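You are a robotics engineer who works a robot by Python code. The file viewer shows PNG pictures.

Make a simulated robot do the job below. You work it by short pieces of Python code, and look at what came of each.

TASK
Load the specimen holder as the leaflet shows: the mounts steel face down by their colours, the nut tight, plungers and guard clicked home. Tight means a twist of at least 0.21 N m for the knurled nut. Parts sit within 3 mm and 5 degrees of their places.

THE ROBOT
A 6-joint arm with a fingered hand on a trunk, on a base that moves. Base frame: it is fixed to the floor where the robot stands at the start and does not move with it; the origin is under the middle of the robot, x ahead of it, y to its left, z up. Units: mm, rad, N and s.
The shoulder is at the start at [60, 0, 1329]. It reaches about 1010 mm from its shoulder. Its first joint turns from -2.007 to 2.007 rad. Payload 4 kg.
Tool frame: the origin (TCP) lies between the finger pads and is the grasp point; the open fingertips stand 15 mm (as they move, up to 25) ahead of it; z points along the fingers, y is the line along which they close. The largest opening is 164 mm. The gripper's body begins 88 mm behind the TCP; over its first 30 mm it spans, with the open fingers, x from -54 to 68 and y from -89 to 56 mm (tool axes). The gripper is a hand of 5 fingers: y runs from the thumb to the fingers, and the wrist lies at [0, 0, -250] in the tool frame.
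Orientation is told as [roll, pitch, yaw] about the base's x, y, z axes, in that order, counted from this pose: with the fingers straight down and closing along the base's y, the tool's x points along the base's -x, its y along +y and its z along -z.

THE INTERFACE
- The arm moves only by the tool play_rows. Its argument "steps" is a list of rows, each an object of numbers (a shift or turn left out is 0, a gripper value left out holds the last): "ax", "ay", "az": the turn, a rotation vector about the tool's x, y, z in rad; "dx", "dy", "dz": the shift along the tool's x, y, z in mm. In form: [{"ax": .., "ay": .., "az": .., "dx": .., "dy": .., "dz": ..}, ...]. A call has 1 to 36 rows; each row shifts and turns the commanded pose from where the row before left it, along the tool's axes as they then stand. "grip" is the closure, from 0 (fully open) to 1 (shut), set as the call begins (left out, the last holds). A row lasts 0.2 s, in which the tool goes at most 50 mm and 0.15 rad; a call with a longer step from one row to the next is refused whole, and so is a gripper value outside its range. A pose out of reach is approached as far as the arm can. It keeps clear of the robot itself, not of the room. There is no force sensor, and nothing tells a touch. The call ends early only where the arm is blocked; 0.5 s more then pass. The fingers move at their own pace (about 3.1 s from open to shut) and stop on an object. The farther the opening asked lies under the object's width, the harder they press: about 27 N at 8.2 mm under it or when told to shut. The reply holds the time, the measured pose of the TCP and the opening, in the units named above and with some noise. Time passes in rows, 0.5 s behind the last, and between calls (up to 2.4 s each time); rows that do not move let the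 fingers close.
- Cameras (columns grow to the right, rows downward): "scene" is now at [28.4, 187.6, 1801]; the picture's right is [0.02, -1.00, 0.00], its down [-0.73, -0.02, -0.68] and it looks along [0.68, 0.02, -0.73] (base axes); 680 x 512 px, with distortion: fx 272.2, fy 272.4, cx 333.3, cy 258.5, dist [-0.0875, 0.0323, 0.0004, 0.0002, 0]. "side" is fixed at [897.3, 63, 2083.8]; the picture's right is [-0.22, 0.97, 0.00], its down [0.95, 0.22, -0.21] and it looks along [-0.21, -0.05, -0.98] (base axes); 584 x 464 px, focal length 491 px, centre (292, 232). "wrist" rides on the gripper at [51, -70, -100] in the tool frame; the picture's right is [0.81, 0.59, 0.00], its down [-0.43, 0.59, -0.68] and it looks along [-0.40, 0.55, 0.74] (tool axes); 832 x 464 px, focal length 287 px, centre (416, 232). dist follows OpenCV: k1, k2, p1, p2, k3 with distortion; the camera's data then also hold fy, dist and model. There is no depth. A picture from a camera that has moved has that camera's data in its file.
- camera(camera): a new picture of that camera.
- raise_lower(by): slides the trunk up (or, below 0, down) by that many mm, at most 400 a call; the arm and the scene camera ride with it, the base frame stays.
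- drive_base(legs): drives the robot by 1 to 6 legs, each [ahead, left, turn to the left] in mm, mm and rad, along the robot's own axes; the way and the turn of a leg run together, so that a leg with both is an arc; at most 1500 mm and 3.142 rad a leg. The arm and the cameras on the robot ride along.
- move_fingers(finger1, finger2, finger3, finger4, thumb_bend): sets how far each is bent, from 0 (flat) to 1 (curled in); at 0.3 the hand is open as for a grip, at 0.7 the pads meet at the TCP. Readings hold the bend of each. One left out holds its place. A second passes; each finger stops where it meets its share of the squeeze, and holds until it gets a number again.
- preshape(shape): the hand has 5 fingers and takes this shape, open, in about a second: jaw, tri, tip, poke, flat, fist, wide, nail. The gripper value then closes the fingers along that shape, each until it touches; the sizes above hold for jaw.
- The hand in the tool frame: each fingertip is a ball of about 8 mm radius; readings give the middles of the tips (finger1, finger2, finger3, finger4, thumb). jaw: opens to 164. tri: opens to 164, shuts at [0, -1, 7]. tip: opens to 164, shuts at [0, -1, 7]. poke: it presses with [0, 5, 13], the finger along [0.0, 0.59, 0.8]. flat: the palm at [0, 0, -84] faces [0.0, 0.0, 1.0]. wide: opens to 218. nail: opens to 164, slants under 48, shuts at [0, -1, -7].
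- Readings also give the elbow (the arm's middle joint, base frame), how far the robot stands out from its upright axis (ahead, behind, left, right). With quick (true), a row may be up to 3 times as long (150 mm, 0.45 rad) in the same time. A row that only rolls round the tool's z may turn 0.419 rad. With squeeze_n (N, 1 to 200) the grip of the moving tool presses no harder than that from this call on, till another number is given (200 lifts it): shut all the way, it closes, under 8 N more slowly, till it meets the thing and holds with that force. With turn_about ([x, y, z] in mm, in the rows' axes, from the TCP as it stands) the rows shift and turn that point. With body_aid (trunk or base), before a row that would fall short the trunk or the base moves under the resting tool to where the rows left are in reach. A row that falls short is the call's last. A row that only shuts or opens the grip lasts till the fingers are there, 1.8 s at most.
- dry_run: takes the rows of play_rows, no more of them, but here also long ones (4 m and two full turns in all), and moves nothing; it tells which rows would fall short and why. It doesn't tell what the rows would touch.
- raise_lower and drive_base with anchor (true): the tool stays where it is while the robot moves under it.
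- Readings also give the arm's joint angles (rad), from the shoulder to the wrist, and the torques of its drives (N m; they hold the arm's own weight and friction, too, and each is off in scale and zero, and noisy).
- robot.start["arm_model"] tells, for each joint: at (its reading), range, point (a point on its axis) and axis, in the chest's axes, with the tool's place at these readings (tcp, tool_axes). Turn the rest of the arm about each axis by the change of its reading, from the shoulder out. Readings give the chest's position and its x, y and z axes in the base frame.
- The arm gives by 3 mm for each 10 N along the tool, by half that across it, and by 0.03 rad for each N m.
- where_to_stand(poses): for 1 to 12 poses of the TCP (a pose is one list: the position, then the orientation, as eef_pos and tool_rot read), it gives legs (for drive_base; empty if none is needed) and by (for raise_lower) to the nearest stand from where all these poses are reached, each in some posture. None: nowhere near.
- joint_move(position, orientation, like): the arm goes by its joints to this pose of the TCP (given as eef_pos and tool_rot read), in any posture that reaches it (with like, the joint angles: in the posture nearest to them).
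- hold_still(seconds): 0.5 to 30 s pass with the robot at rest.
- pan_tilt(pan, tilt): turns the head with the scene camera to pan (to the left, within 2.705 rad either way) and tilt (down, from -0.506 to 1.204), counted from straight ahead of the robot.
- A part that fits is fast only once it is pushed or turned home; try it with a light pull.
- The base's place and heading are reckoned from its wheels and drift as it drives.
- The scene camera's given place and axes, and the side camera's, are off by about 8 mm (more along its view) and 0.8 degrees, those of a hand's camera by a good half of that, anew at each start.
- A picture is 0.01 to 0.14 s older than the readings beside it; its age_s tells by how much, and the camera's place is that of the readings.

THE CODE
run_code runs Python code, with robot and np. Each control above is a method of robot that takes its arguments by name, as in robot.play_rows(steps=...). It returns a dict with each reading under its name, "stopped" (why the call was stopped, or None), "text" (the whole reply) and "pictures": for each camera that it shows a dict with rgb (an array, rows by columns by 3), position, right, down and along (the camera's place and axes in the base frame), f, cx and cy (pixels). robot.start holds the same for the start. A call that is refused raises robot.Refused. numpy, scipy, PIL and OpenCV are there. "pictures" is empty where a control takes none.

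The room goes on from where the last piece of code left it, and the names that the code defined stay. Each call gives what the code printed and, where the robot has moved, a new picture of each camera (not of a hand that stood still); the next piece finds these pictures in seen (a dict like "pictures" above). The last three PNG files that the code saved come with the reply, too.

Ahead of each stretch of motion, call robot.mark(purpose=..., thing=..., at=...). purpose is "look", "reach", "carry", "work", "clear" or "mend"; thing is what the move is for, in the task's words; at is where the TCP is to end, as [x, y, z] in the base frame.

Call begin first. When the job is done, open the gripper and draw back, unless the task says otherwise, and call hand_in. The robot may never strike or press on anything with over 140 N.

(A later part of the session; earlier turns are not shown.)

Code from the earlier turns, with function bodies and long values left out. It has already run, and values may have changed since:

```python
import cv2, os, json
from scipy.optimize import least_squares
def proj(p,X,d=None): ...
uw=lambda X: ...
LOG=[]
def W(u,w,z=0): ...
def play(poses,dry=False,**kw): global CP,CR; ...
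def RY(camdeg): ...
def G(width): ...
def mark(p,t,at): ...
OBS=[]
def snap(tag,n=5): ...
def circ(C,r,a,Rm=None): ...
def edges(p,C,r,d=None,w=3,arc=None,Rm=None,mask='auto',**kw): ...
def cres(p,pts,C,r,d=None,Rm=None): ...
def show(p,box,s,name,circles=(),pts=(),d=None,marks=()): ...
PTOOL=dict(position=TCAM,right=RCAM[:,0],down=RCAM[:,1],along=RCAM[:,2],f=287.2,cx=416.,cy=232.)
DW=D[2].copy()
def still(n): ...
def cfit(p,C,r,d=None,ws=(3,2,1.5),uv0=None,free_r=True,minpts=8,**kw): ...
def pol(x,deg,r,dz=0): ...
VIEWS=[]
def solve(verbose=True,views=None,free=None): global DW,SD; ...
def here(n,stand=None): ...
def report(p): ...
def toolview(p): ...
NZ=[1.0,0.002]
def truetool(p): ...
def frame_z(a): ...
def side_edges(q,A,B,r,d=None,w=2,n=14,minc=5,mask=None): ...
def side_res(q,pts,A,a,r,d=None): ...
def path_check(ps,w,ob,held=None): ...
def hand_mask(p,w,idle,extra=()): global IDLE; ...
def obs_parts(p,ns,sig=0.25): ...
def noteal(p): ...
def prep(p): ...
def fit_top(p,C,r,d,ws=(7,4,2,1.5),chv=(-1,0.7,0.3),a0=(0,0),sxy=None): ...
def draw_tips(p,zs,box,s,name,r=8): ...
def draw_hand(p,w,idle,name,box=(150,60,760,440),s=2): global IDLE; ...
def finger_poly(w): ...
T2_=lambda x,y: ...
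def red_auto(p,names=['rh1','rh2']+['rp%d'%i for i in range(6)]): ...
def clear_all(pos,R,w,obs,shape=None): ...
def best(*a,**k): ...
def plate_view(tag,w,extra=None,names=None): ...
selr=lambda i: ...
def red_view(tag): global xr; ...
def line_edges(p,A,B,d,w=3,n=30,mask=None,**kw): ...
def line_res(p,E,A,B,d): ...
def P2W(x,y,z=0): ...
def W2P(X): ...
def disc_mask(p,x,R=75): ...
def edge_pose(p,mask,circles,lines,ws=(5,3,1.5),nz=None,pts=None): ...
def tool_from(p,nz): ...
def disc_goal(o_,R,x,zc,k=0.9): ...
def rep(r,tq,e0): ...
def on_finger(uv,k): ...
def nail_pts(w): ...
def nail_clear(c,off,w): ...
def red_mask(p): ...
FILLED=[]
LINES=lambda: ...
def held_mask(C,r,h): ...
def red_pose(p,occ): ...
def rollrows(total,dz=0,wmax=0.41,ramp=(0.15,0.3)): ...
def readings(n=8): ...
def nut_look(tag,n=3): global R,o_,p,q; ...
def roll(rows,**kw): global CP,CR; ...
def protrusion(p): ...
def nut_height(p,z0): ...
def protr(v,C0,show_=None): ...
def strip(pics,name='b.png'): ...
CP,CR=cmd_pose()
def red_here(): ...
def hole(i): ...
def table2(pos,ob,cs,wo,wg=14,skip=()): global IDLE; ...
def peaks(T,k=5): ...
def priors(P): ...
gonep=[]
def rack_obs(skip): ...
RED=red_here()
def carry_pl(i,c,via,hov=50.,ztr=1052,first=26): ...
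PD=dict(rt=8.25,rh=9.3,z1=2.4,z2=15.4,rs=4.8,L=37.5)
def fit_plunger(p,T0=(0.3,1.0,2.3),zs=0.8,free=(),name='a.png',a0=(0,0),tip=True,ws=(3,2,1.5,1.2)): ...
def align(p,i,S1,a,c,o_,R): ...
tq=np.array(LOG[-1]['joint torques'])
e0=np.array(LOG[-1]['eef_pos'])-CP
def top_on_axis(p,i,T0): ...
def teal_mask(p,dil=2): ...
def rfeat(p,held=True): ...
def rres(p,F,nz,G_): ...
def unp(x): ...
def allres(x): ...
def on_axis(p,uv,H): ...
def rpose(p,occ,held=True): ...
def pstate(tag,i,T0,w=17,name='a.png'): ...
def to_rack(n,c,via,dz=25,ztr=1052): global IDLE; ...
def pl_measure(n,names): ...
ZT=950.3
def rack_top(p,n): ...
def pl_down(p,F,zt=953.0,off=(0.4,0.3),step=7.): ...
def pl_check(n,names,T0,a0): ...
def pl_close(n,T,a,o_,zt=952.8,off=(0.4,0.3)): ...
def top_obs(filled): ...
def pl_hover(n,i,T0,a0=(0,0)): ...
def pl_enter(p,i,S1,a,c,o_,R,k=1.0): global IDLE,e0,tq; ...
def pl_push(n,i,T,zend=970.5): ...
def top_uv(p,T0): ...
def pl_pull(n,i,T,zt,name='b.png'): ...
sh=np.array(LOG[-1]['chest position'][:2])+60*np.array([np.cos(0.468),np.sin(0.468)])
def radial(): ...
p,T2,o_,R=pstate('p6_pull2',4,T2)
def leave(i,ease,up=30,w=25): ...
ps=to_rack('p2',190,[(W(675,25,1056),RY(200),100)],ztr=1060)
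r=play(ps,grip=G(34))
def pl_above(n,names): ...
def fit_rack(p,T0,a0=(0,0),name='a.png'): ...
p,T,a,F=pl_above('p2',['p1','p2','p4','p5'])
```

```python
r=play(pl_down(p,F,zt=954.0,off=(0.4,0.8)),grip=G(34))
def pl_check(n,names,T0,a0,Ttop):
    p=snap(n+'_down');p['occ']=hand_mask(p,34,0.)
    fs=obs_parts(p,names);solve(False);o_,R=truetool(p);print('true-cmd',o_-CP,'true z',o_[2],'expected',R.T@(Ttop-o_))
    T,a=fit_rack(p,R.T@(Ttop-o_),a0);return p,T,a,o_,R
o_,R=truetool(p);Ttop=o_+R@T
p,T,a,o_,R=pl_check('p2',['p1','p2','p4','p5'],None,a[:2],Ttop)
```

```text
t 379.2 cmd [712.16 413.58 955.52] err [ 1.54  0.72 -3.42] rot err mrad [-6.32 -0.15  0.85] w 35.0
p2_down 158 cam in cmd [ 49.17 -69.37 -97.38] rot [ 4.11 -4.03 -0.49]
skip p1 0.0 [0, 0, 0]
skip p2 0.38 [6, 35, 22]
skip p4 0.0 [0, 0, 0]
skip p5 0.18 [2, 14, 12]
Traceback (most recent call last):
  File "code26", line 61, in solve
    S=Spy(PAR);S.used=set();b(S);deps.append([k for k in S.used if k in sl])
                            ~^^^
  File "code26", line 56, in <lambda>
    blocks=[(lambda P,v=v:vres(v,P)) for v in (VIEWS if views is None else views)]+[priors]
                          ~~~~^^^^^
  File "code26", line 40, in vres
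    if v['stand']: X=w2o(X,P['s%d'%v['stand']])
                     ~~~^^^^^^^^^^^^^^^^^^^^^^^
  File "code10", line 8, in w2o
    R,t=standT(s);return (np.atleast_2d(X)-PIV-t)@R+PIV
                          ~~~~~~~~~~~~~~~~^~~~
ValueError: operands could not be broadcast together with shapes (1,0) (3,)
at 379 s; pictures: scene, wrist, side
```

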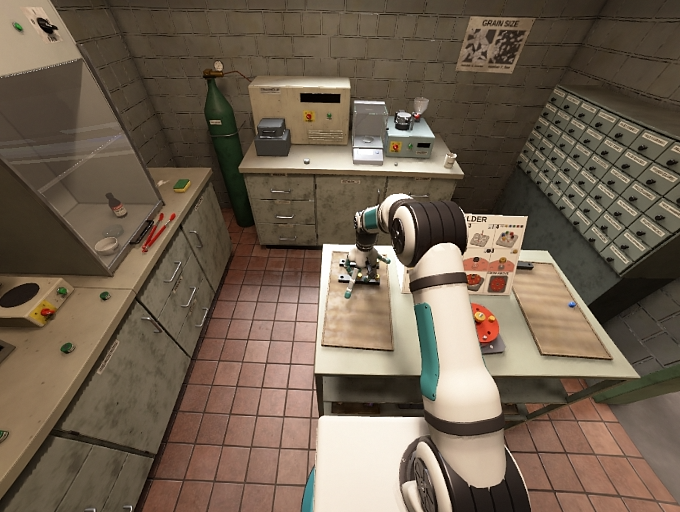

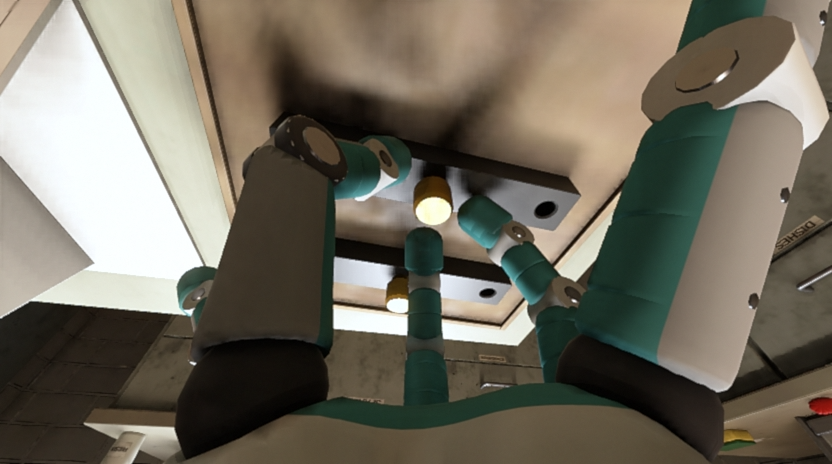

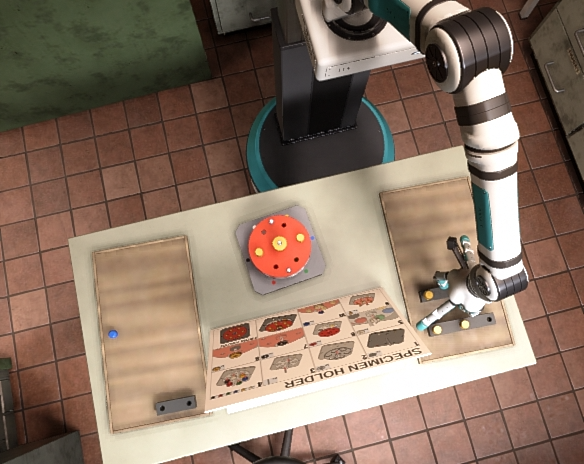

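```python
VIEWS[:]=[v for v in VIEWS if len(v['obs'])]
RK={'t%d'%k:np.r_[here('p%d'%k)[:2],ZT] for k in range(1,7)};RK.update({'h%d'%k:np.r_[here('p%d'%k)[:2],928.] for k in range(1,7)})
RK['t6']=np.r_[762.5,506.6,ZT];RK['h6']=np.r_[760.0,508.2,928];RK0={k:v.copy() for k,v in RK.items()}
RV=[]
def rack_feats(p,empty,skip=(),w=34):
    occ=teal_mask(p,1)|hand_mask(p,w,p['read']['bend'][0]);F={};d=DW+p.get('rz',np.zeros(6));sg={}
    for k in range(1,7):
        if k in skip: continue
        key=('h%d' if k in empty else 't%d')%k;X=RK[key];uv=proj(p,X,d)[0]
        if not(15<uv[0]<815 and 15<uv[1]<390) or occ[int(uv[1]),int(uv[0])]: continue
        best=None
        for off in ((0,0),(0,3),(0,-3)):
            g=cfit(p,X,PD['rt']-0.15 if key[0]=='t' else 6.6,d=d,uv0=uv+off,mask=occ,free_r=key[0]=='h',ws=(4,2,1.5,1.2),sign=-1 if key[0]=='t' else 1,minc=8)
            if g and (best is None or len(g[3])/(g[4]+0.1)>len(best[3])/(best[4]+0.1)): best=g
        if best and best[4]<0.4 and len(best[3])>=14: F[key]=np.array(best[2])
    RV.append((p,F));print(p['tag'],{k:v.round(1).tolist() for k,v in F.items()})
def rack_solve():
    keys=list(RK)
    def un(x): return {k:np.r_[x[2*i:2*i+2],RK0[k][2]+(x[24] if k[0]=='h' else 0)] for i,k in enumerate(keys)},x[25:].reshape(-1,6)
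    def res(x):
        L,nzs=un(x);rr=[np.concatenate([(L[k]-RK0[k])[:2]/1.2 for k in keys]),[x[24]/1.0]]
        for (p,F),nz in zip(RV,nzs):
            rr+=[nz[:3]/NZ[0],nz[3:]/NZ[1]]+[(proj(p,L[k],DW+nz)[0]-uv)/0.3 for k,uv in F.items()]
        return np.concatenate(rr)
    x0=np.r_[np.concatenate([RK[k][:2] for k in keys]),RK['h1'][2]-928,np.concatenate([p.get('rz',np.zeros(6)) for p,F in RV])]
    s=least_squares(res,x0,x_scale=np.r_[np.ones(25),np.tile([1,1,1,.002,.002,.002],len(RV))],loss='soft_l1');L,nzs=un(s.x);RK.update(L)
    for (p,F),nz in zip(RV,nzs):
        p['rz']=nz;o,R=tool_from(p,nz);print(p['tag'],'true z',o[2].round(2),'true-cmd',o-p['CP'],'res',max([0]+[np.abs(proj(p,L[k],DW+nz)[0]-uv).max().round(1) for k,uv in F.items()]))
    return tool_from(RV[-1][0],RV[-1][0]['rz'])
tags={p['tag']:p for p in OBS}
for t_,em,sk,w in [('p3_above',[],[],34),('p3_down',[],[],34),('p3_grip',[],[3],17),('p6_above',[3],[],34),('p6_down',[3],[],34),('p6_grip',[3],[6],17),('p2_above',[3,6],[],34),('p2_down',[3,6],[],34)]: rack_feats(tags[t_],em,sk,w)
o_,R=rack_solve();p=OBS[-1]
T,a=fit_rack(p,R.T@(RK['t2']-o_));print(NZ)
```

```text
p3_above {'t1': [159.6, 161.8], 't3': [430.1, 181.5]}
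p3_down {'t1': [130.8, 189.9], 't3': [424.2, 209.7]}
p3_grip {'t1': [130.7, 189.5]}
p6_above {'t4': [137.2, 115.4], 't6': [425.2, 190.8]}
p6_down {'t4': [90.8, 125.1], 't6': [416.4, 206.1]}
p6_grip {'t4': [92.0, 132.3]}
p2_above {'t2': [423.3, 183.3], 'h3': [528.1, 186.6], 't5': [394.4, 278.5], 'h6': [477.8, 270.0]}
p2_down {'t2': [433.5, 211.6], 'h3': [546.0, 210.4], 't5': [399.3, 305.8], 'h6': [487.7, 293.4]}
p3_above true z 971.33 true-cmd [ 2.4  -0.03 -2.73] res 0
p3_down true z 953.54 true-cmd [ 1.34  0.76 -2.11] res 0
p3_grip true z 953.24 true-cmd [ 0.81  1.12 -1.22] res 0
p6_above true z 970.83 true-cmd [ 0.02 -1.5  -3.2 ] res 0
p6_down true z 955.14 true-cmd [-0.08  0.57 -1.01] res 0
p6_grip true z 951.45 true-cmd [ 0.95  0.4  -2.45] res 0
p2_above true z 972.43 true-cmd [-0.06  1.79 -1.62] res 0.1
p2_down true z 951.68 true-cmd [ 1.14  0.25 -3.84] res 0.1
top [2.46 1.97 1.36] tilt deg [-0.1  1.7] foot [ 2.37  3.09 39.85] [70, 28, 35]
[1.0, 0.002]
at 379 s; pictures: a.png
```

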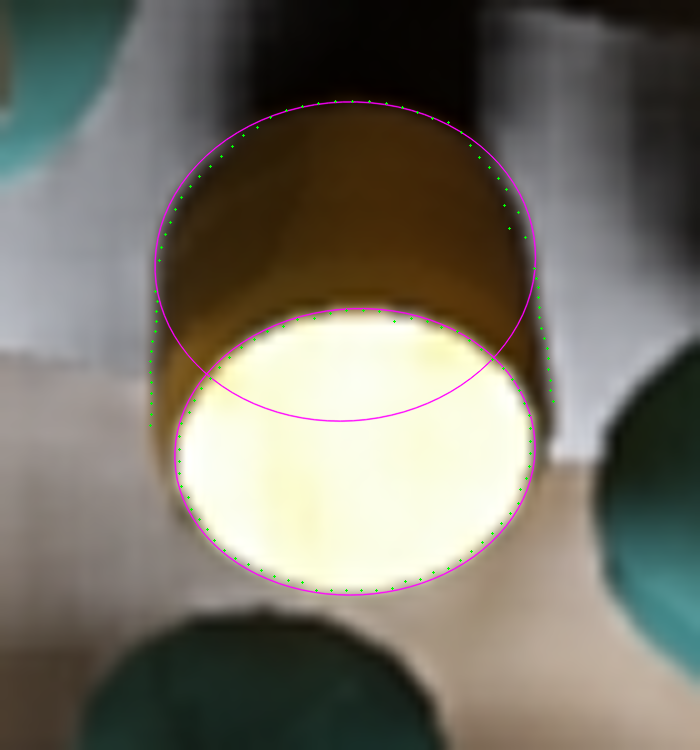

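```python
def rack_state(n,tag,w,a0=(0,0)):
    p=snap(n+'_'+tag);k=int(n[1]);rack_feats(p,[int(g[1]) for g in gonep],[k] if tag=='grip' else [],w)
    import io,contextlib
    with contextlib.redirect_stdout(io.StringIO()): o_,R=rack_solve()
    print('true z',o_[2].round(2),'true-cmd',o_-CP);T0=R.T@(RK['t%d'%k]-o_)
    T,a=fit_rack(p,T0,a0);return p,T,a,o_,R
t=CP+CR@np.array([2.0,1.3,0]);t[2]=CP[2]+1.5
r=play([(t,CR)],grip=G(26))
p,T,a,o_,R=rack_state('p2','near',26)
```

```text
t 379.9 cmd [710.63 415.41 957.02] err [ 0.47 -0.41 -2.42] rot err mrad [-4.41 -0.74  0.86] w 29.1
p2_near 159 cam in cmd [ 49.91 -70.25 -98.88] rot [ 4.76 -4.52  0.94]
p2_near {'t2': [424.5, 208.8], 'h3': [540.5, 208.9], 't5': [396.4, 303.3], 'h6': [484.4, 291.4]}
true z 954.06 true-cmd [ 0.72 -0.02 -2.96]
top [-0.99 -0.36  3.76] tilt deg [1.7 2.9] foot [ 0.18  1.59 42.19] [55, 13, 18]
at 380 s; pictures: scene, wrist, side, a.png
```

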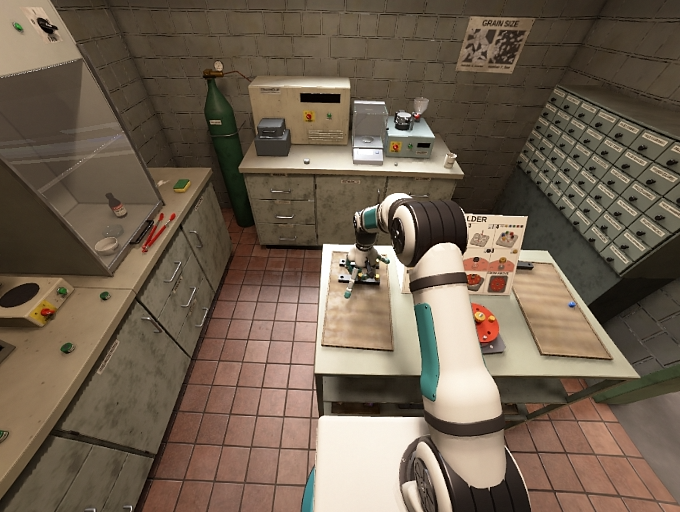

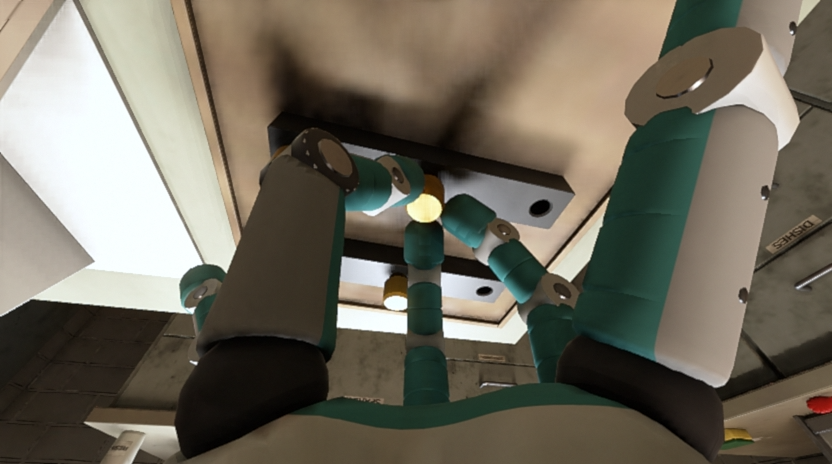

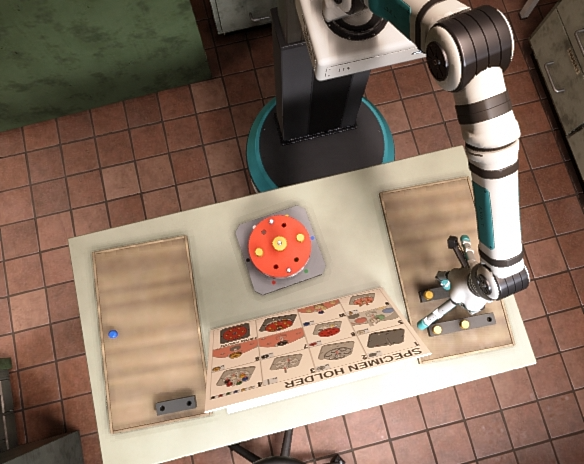

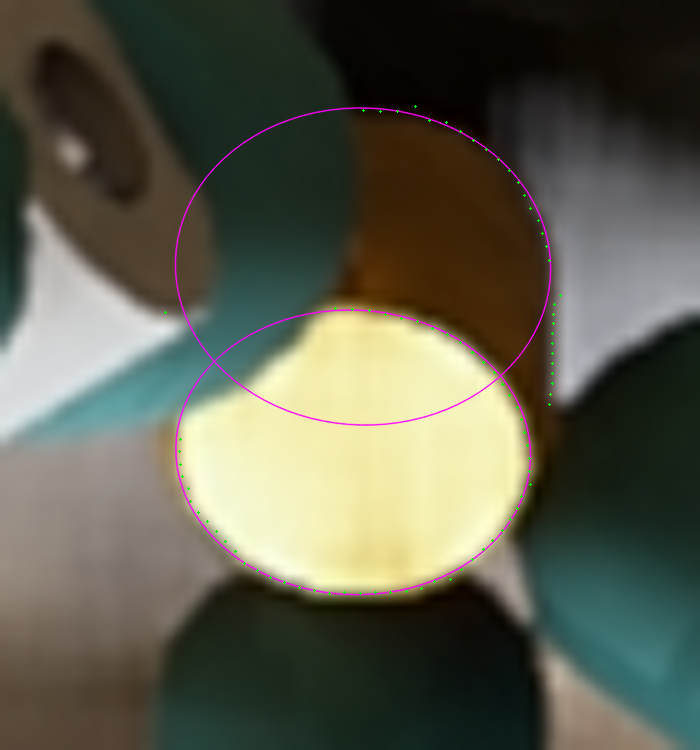

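```python
r=play(still(3),grip=1.0,squeeze_n=27);print(r['fingertips'])
p,T,a,o_,R=rack_state('p2','grip',17)
ps=carry_pl(0,222,[(W(675,15,1054),RY(200),100),(W(655,-200,1058),RY(218),40)],ztr=1052)
for IDLE in (0,0.28): path_check(ps,16,{k:v for k,v in rack_obs(['p2']).items() if k!='rack1'},held=(5,42))
IDLE=0;print(np.array([uw(p_[0]) for p_ in ps]).round(0).tolist())
```

```text
t 381.2 cmd [710.63 415.41 957.02] err [ 0.57 -0.61 -2.52] rot err mrad [-6.32 -0.15  0.85] w 25.9
[[96.2, -31.2, 3.0], [8.1, 11.3, 3.6], [-8.1, 11.3, 3.5], [-98.4, -31.7, 0.9], [-0.5, -12.9, 3.4]]
p2_grip 160 cam in cmd [ 49.78 -70.32 -98.98] rot [ 5.6  -5.09  0.95]
p2_grip {'h3': [540.9, 209.1], 't5': [396.6, 303.4], 'h6': [484.7, 291.6]}
true z 954.36 true-cmd [ 0.53 -0.75 -2.66]
top [-0.71 -0.43  4.05] tilt deg [0.7 4.3] foot [-0.23  2.47 42.43] [51, 15, 18]
17 rows; least clearances [('disc', (8.5, 17)), ('nut', (16.4, 17)), ('hB', (20.7, 17)), ('stud', (23.1, 17)), ('leaf', (27.3, 6)), ('p4', (28.2, 1))]
17 rows; least clearances [('disc', (8.5, 17)), ('nut', (16.4, 17)), ('p4', (17.5, 1)), ('hB', (20.7, 17)), ('rack2', (22.2, 1)), ('stud', (23.1, 17))]
[[822.0, 49.0, 961.0], [822.0, 49.0, 971.0], [822.0, 49.0, 983.0], [822.0, 49.0, 998.0], [799.0, 44.0, 1023.0], [756.0, 34.0, 1034.0], [715.0, 18.0, 1044.0], [685.0, -16.0, 1051.0], [670.0, -59.0, 1055.0], [664.0, -104.0, 1056.0], [660.0, -150.0, 1057.0], [657.0, -196.0, 1058.0], [660.0, -242.0, 1059.0], [664.0, -280.0, 1058.0], [666.0, -292.0, 1036.0], [666.0, -292.0, 1019.0], [666.0, -292.0, 1014.0]]
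at 381 s; pictures: scene, wrist, side, a.png
```

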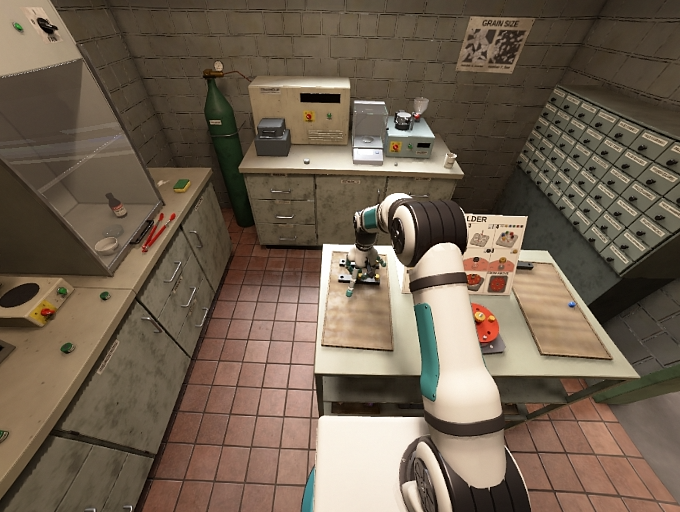

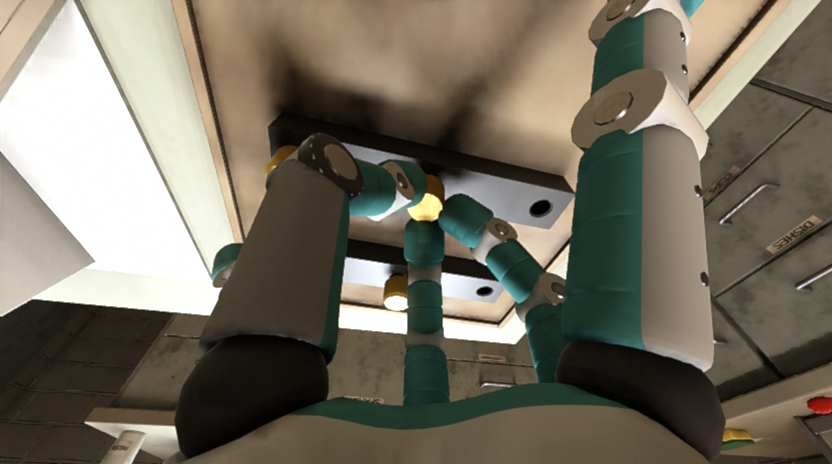

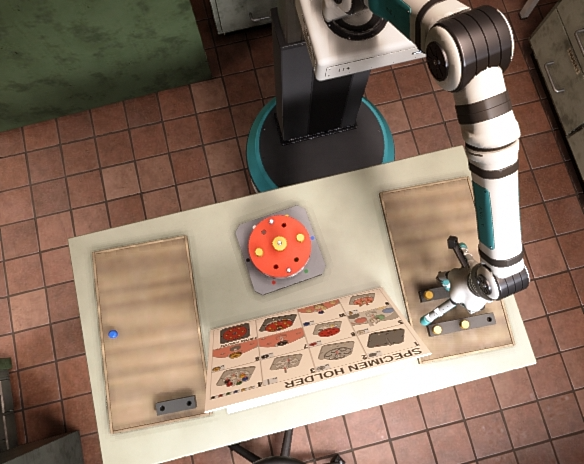

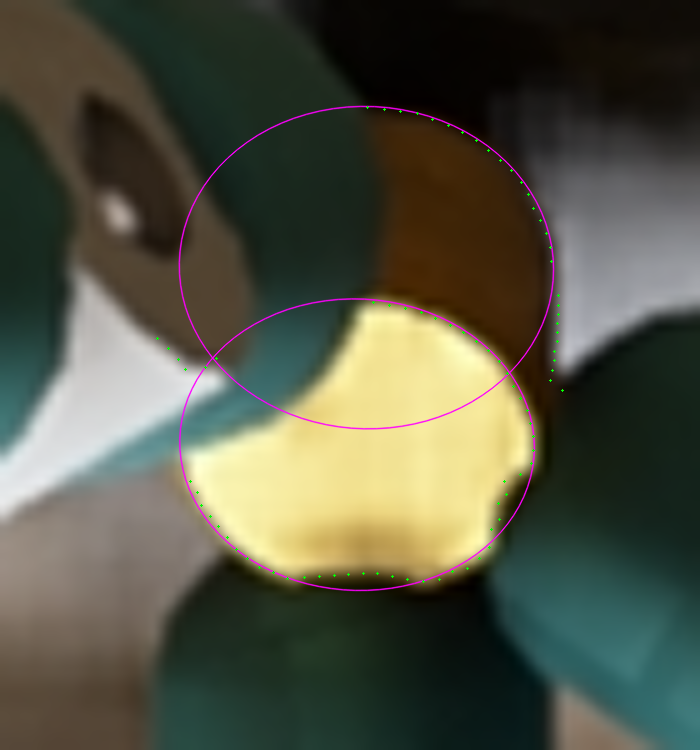

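```python
mark('mend','plunger',CP-[0,0,1])
t=CP+CR@np.array([-0.3,0.5,0]);t[2]=CP[2]-0.7
r=play([(CP,CR),(t,CR)],grip=G(36));print(r['fingertips'])
p,T,a,o_,R=rack_state('p2','open',34,a[:2])
```

```text
t 382.9 cmd [711.06 415.8  956.32] err [ 0.14 -0.8  -1.22] rot err mrad [-4.41 -0.74  0.86] w 35.7
[[111.7, -36.0, -9.5], [15.0, 20.9, 6.2], [-15.5, 20.0, 5.7], [-106.5, -35.4, -5.6], [-0.7, -24.6, 6.3]]
p2_open 161 cam in cmd [  49.27  -71.09 -101.18] rot [ 4.3  -4.16 -0.4 ]
p2_open {'t2': [426.5, 207.7], 'h3': [540.4, 208.2], 't5': [396.2, 302.6], 'h6': [484.3, 290.8]}
true z 954.89 true-cmd [ 0.35 -0.65 -1.43]
top [-0.24  0.53  4.59] tilt deg [0.6 4.2] foot [ 0.16  3.37 42.99] [69, 28, 35]
at 383 s; pictures: scene, wrist, side, a.png
```

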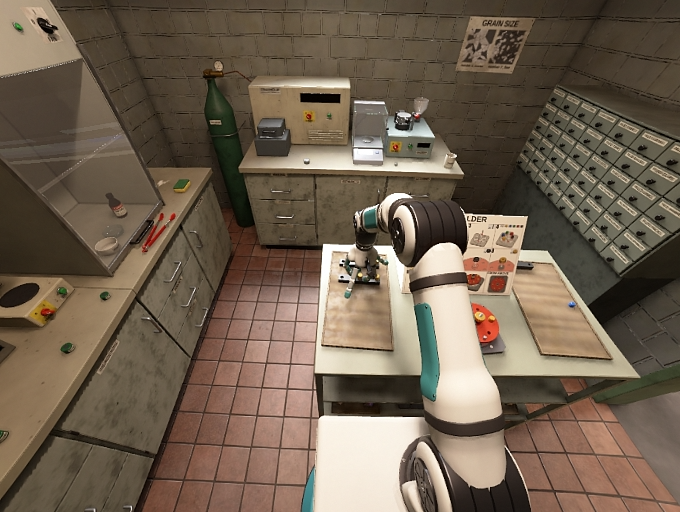

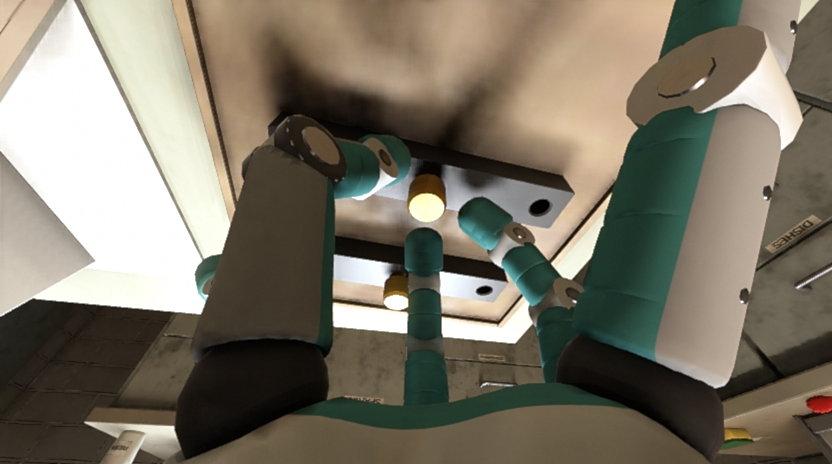

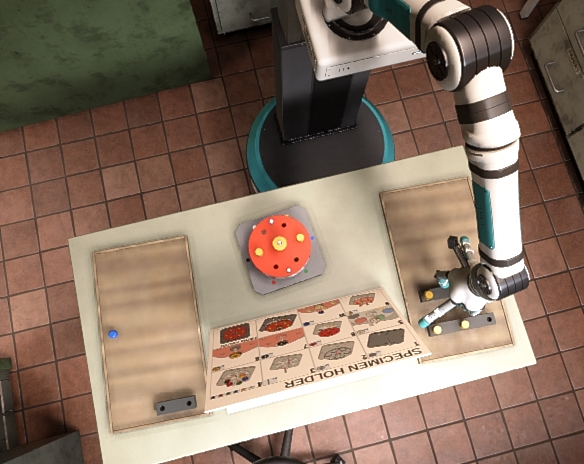

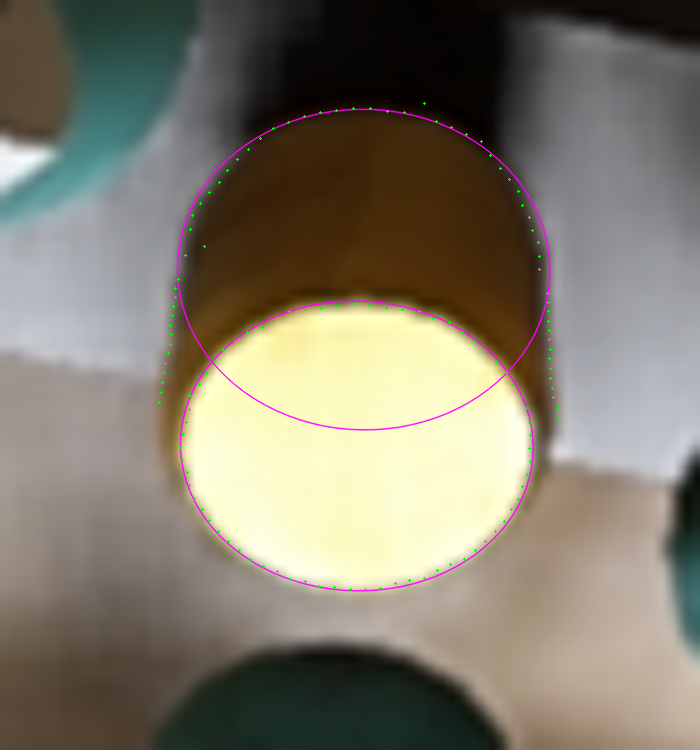

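```python
t=CP+CR@np.array([-0.3,1.6,0]);t[2]=CP[2]-1.1
r=play([(t,CR)]*4,grip=1.0,squeeze_n=27);print(r['fingertips'])
p,T,a,o_,R=rack_state('p2','grip',17,a[:2])
```

```text
t 384.2 cmd [711.82 417.25 955.22] err [ 0.38 -0.05 -2.02] rot err mrad [-4.41 -0.74  0.86] w 14.7
[[113.2, -36.5, -11.3], [10.0, 13.3, 7.2], [-9.2, 11.7, 7.0], [-108.0, -35.2, -6.6], [0.8, -16.0, 6.9]]
p2_grip 162 cam in cmd [ 49.09 -69.83 -98.98] rot [ 3.25 -4.44 -2.05]
p2_grip {'h3': [540.3, 206.3], 't5': [394.5, 302.2], 'h6': [483.6, 290.2]}
true z 953.63 true-cmd [ 0.75 -0.28 -1.59]
top [ 0.93 -0.44  3.33] tilt deg [-0.8 -0.3] foot [ 0.43 -0.62 41.83] [70, 20, 18]
at 384 s; pictures: scene, wrist, side, a.png
```

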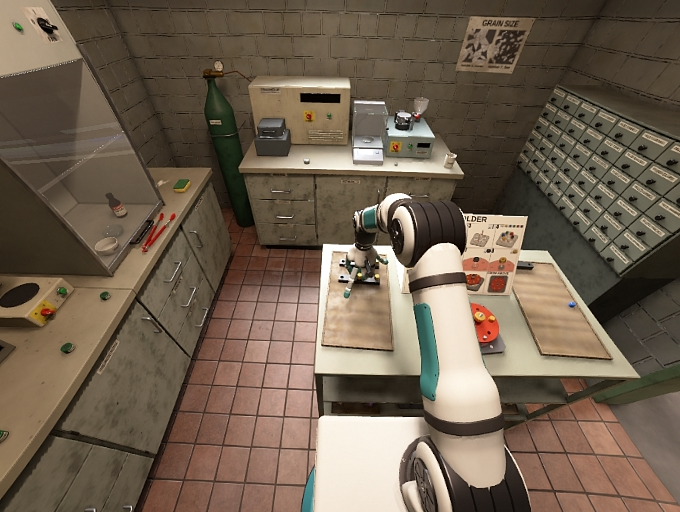

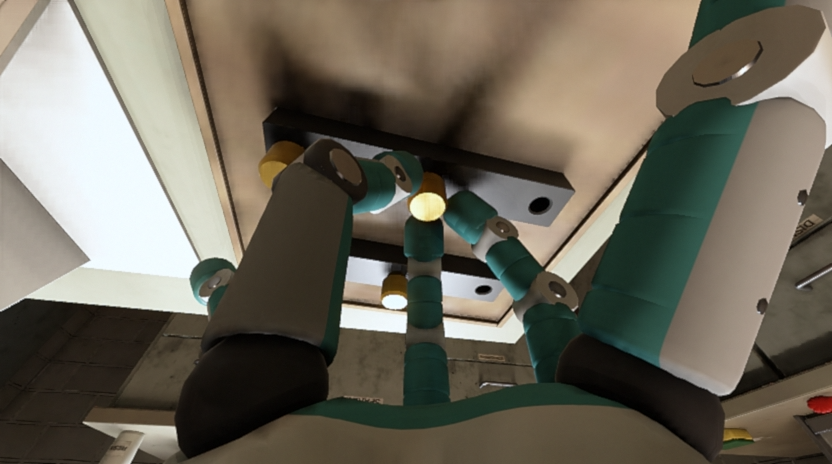

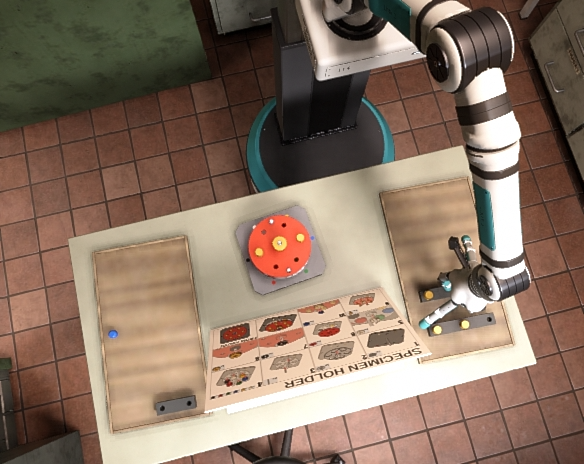

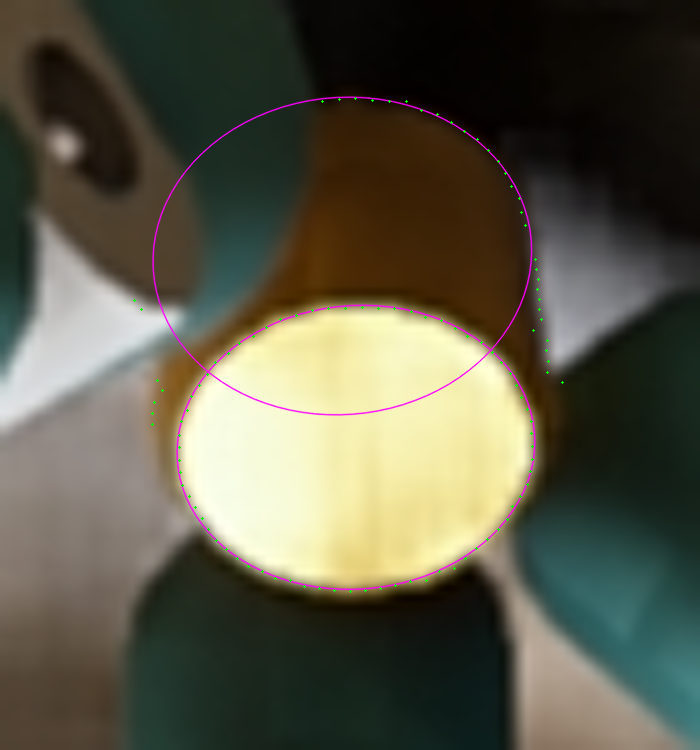

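```python
ps=carry_pl(0,222,[(W(675,15,1054),RY(200),100),(W(655,-200,1058),RY(218),40)],ztr=1052,hov=51)
mark('carry','plunger',hole(0)+[0,0,17])
r=play(ps);gonep.append('p2')
p,T,S1,a,o_,R=pl_hover('p2',0,(0.5,1.0,3.2))
```

```text
t 388.9 cmd [ 725.56   40.56 1014.87] err [ 1.74  1.24 -2.87] rot err mrad [-7.08  3.29 -2.63] w 14.7
[0.27, 0.66, 0.68, 0.2, 0.67] [[89.2, -28.8, 5.5], [9.1, 13.1, 5.9], [-8.2, 11.0, 5.4], [-94.9, -31.1, 2.6], [0.0, -12.4, 6.7]] [0.67, -21.73, 0.73, -8.12, -0.01, 0.13, 0.03]
p2_hover 163 cam in cmd [ 48.49 -69.41 -99.13] rot [3.65 0.93 3.1 ]
dots 0 holes [5] edges [10, 2, 0, 13] res [[-0.1, -0.0]]
top [0.42 1.82 3.72] tip [-1.05  1.99 41.39] tilt deg [-2.2  0.2] {} [70, 20, 17, 10, 11] e 0.13
true-cmd [ 0.43  0.63 -2.7 ] hole in tool [ 0.46 -0.24 48.3 ] uv [424.72 159.77]
at 389 s; pictures: scene, wrist, side, a.png, b.png, c.png
```

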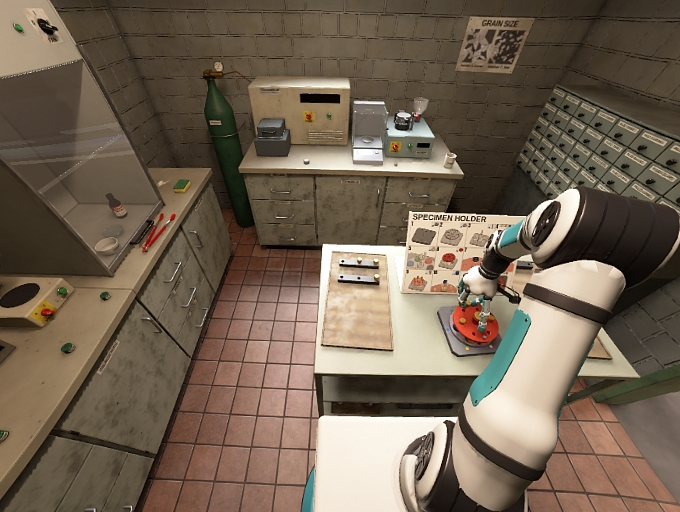

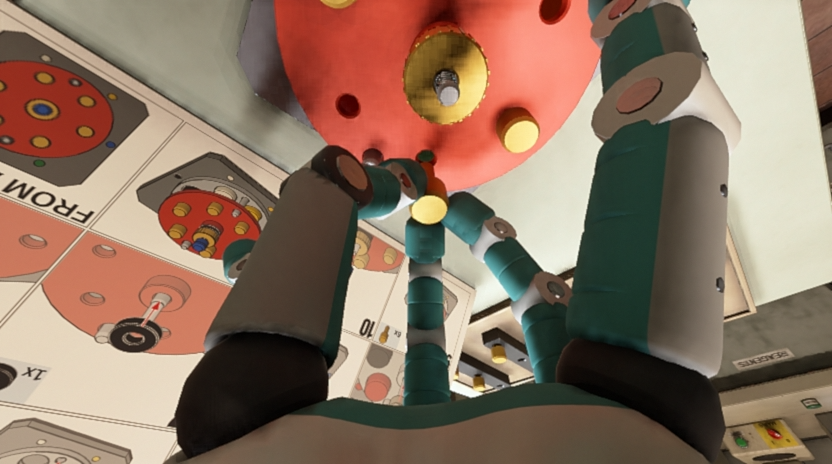

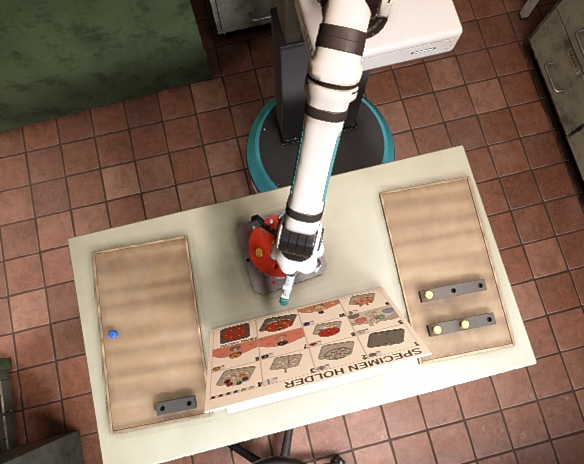

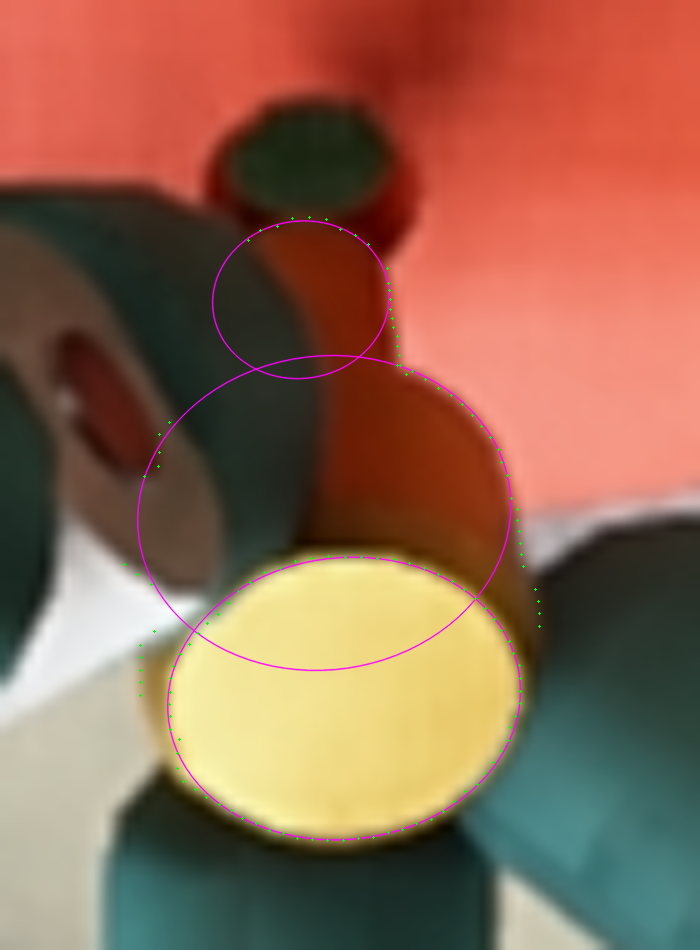

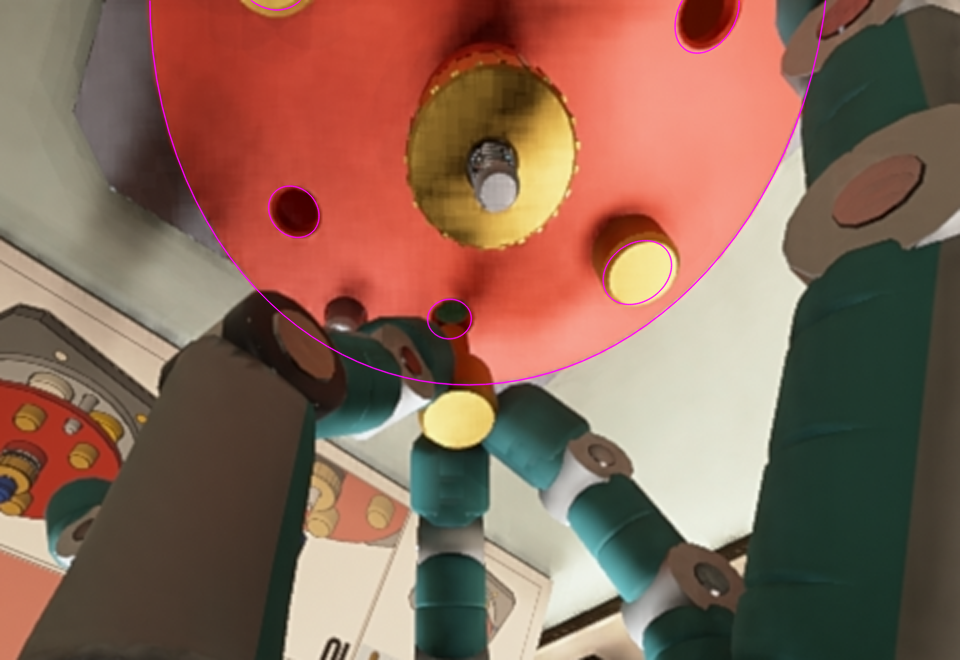

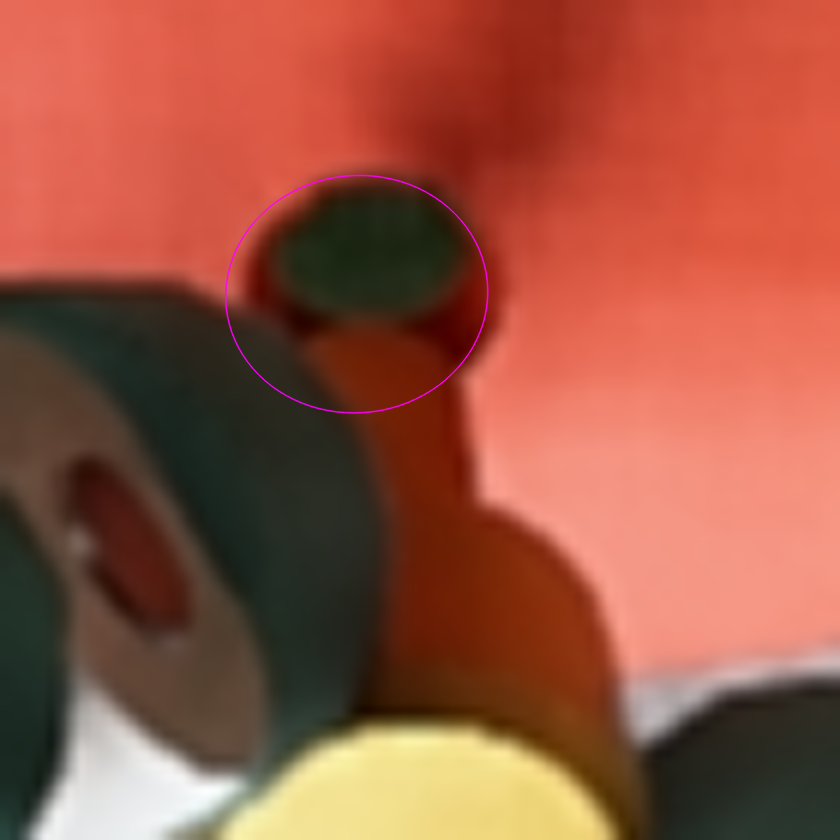

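```python
HO={i:np.zeros(3) for i in range(6)}
def hole(i): return pol(RED,30+60*i,49.96)+HO[i]
def see_hole(p,i,T,S1):
    d=DW+p['nz'];m=np.zeros((464,832),np.uint8)
    P_=np.vstack([proj(PTOOL,circ(X,5.6,np.linspace(0,6.28,30)),DW) for X in (T,S1)]).astype(np.int32);cv2.fillConvexPoly(m,cv2.convexHull(P_),1)
    g=cfit(p,hole(i),6.0,d=d,mask=(m>0)|teal_mask(p,1),free_r=True,ws=(3,2,1.5,1.2),ch=(1,0,0),sign=1,minc=8)
    print('hole offset',(g[0]-hole(i))[:2],'r',round(g[1],2),len(g[3]),round(g[4],2))
    show(p,(395,135,465,205),12,'c.png',[(g[0],g[1])],pts=[g[3]],d=d);return g
g=see_hole(p,0,T,S1)
```

```text
hole offset [-0.69  0.33] r 6.11 25 0.17
at 389 s; pictures: c.png
```

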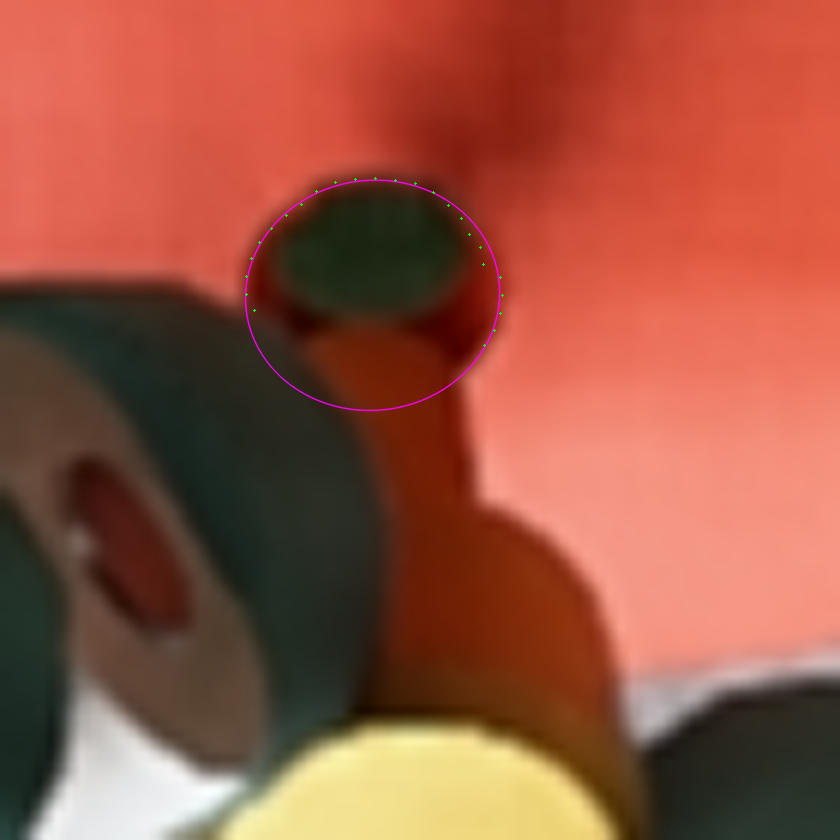

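```python
HO[0]=g[0]-hole(0)
ps=pl_enter(p,0,S1,a,222,o_,R)
r=play(ps);rep(r,tq,e0)
p,T2,o_,R=pstate('p2_in',0,T)
```

```text
shift [-0.12 -1.91 -6.9 ] [-0.    0.04 -0.  ]
{'leaf': 32.2, 'stud': 21.4, 'nut': 8.8, 'disc': 0.5, 'hA': 20.5, 'hB': 10.9, 'q1': 15.4, 'q4': 33.4}
{'leaf': 44.6, 'stud': 21.4, 'nut': 8.8, 'disc': 0.5, 'hA': 10.4, 'hB': 10.9, 'q1': 15.4, 'q4': 33.4}
t 390.4 cmd [725.44  38.65 995.97] err [ 1.36 -0.15 -0.67] rot err mrad [ 2.76  1.3  -2.87] w 14.7
torque [ 1.01  0.72  0.23 -0.32 -0.03 -0.09 -0.03] err change [-0.38 -1.39  2.2 ]
p2_in 164 cam in cmd [  48.91  -69.13 -100.38] rot [-2.44 -1.5   2.56]
dots 0 holes [5] edges [11, 0, 0, 7] res [[-0.2, -0.2]]
true-cmd [ 0.21  0.97 -0.4 ] TCP over disc 31.7 top on axis 27.9 [-0.57  0.15] in tool [0.81 1.71 3.84] uv [429.94 209.72] 30 tips [[8.0, 11.6, 6.6], [-6.9, 10.5, 4.5]] [-0.4, -11.9, 4.9]
at 390 s; pictures: scene, wrist, side, a.png
```

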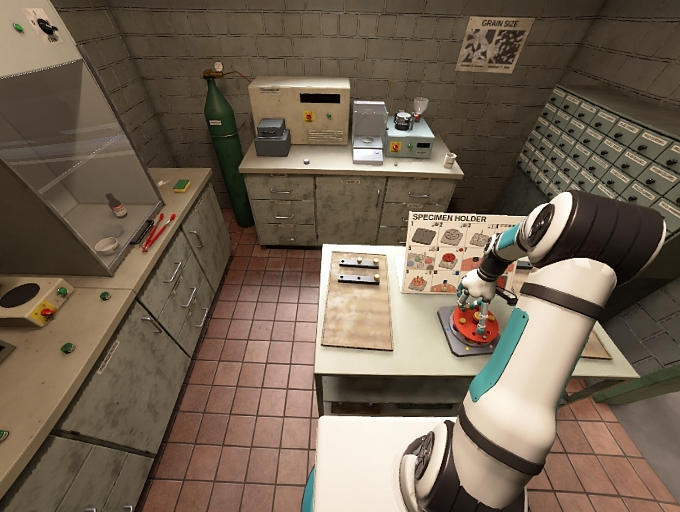

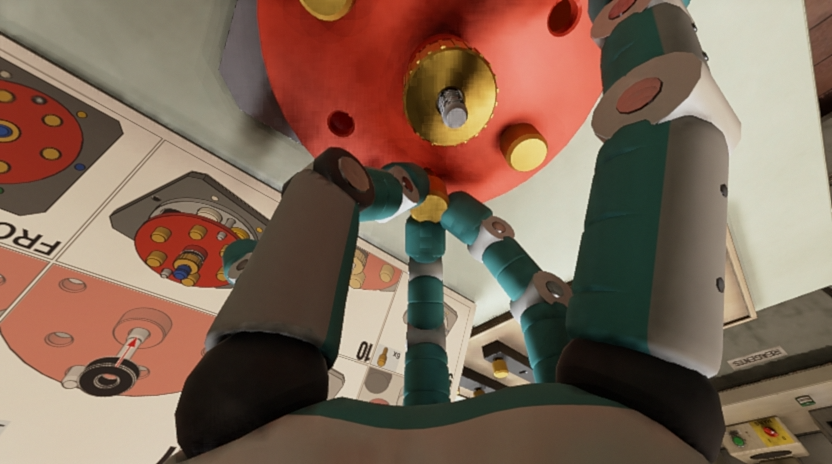

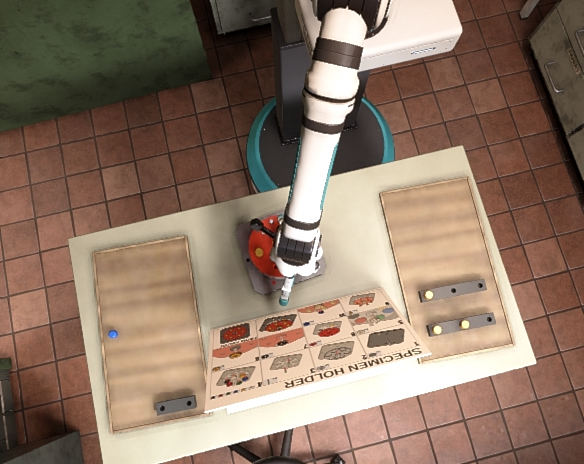

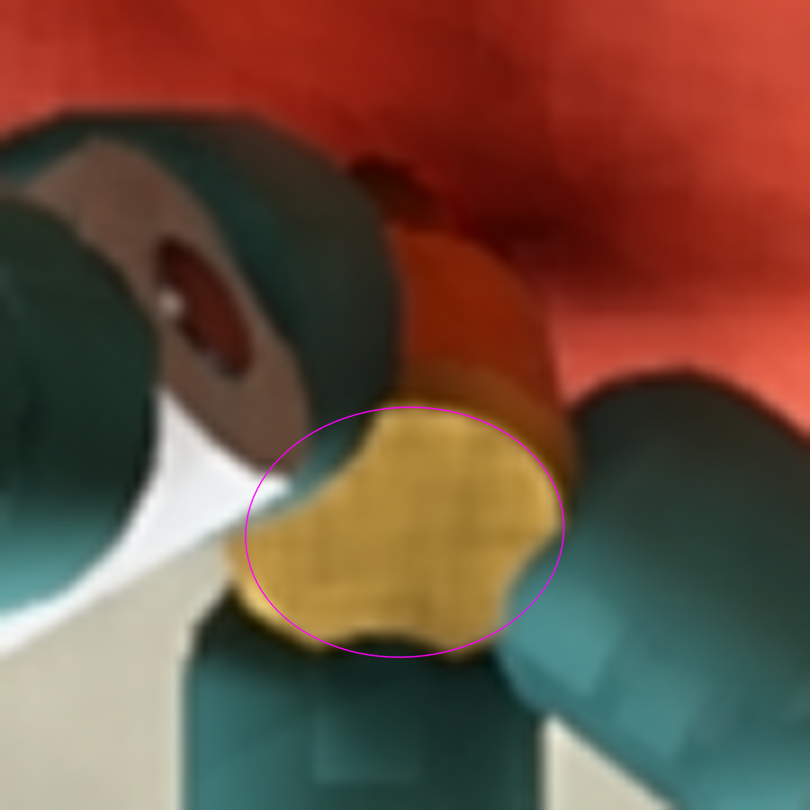

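```python
def pl_push(n,i,T,zend):
    mark('work','plunger',hole(i)+[0,0,17])
    zs=[z for z in (zend+np.array([18,13,9,6,3.])) if z<CP[2]-2]+[zend]
    r=play([(np.r_[CP[:2],z],CR) for z in zs]);rep(r,tq,e0)
    return pstate(n+'_home',i,T)
p,T2,o_,R=pl_push('p2',0,T2,973.0);zt=o_[2]
```

```text
t 391.9 cmd [725.44  38.65 973.  ] err [1.86 2.55 6.7 ] rot err mrad [ 5.72 -2.06 -3.94] w 15.3
torque [ 1.92  9.74 -0.25  5.21 -0.42 -0.01 -0.11] err change [0.12 1.31 9.57]
p2_home 165 cam in cmd [  48.77  -69.83 -105.46] rot [-3.27 -6.93  0.23]
dots 0 holes [] edges [11, 0, 0, 9] res []
true-cmd [0.66 1.5  6.71] TCP over disc 15.84 top on axis 14.63 [-0.51  0.13] in tool [1.43 1.28 1.27] uv [430.75 212.01] 29 tips [[8.4, 11.3, 5.1], [-5.9, 9.5, 4.0]] [0.0, -10.1, 3.2]
at 392 s; pictures: scene, wrist, side, a.png
```

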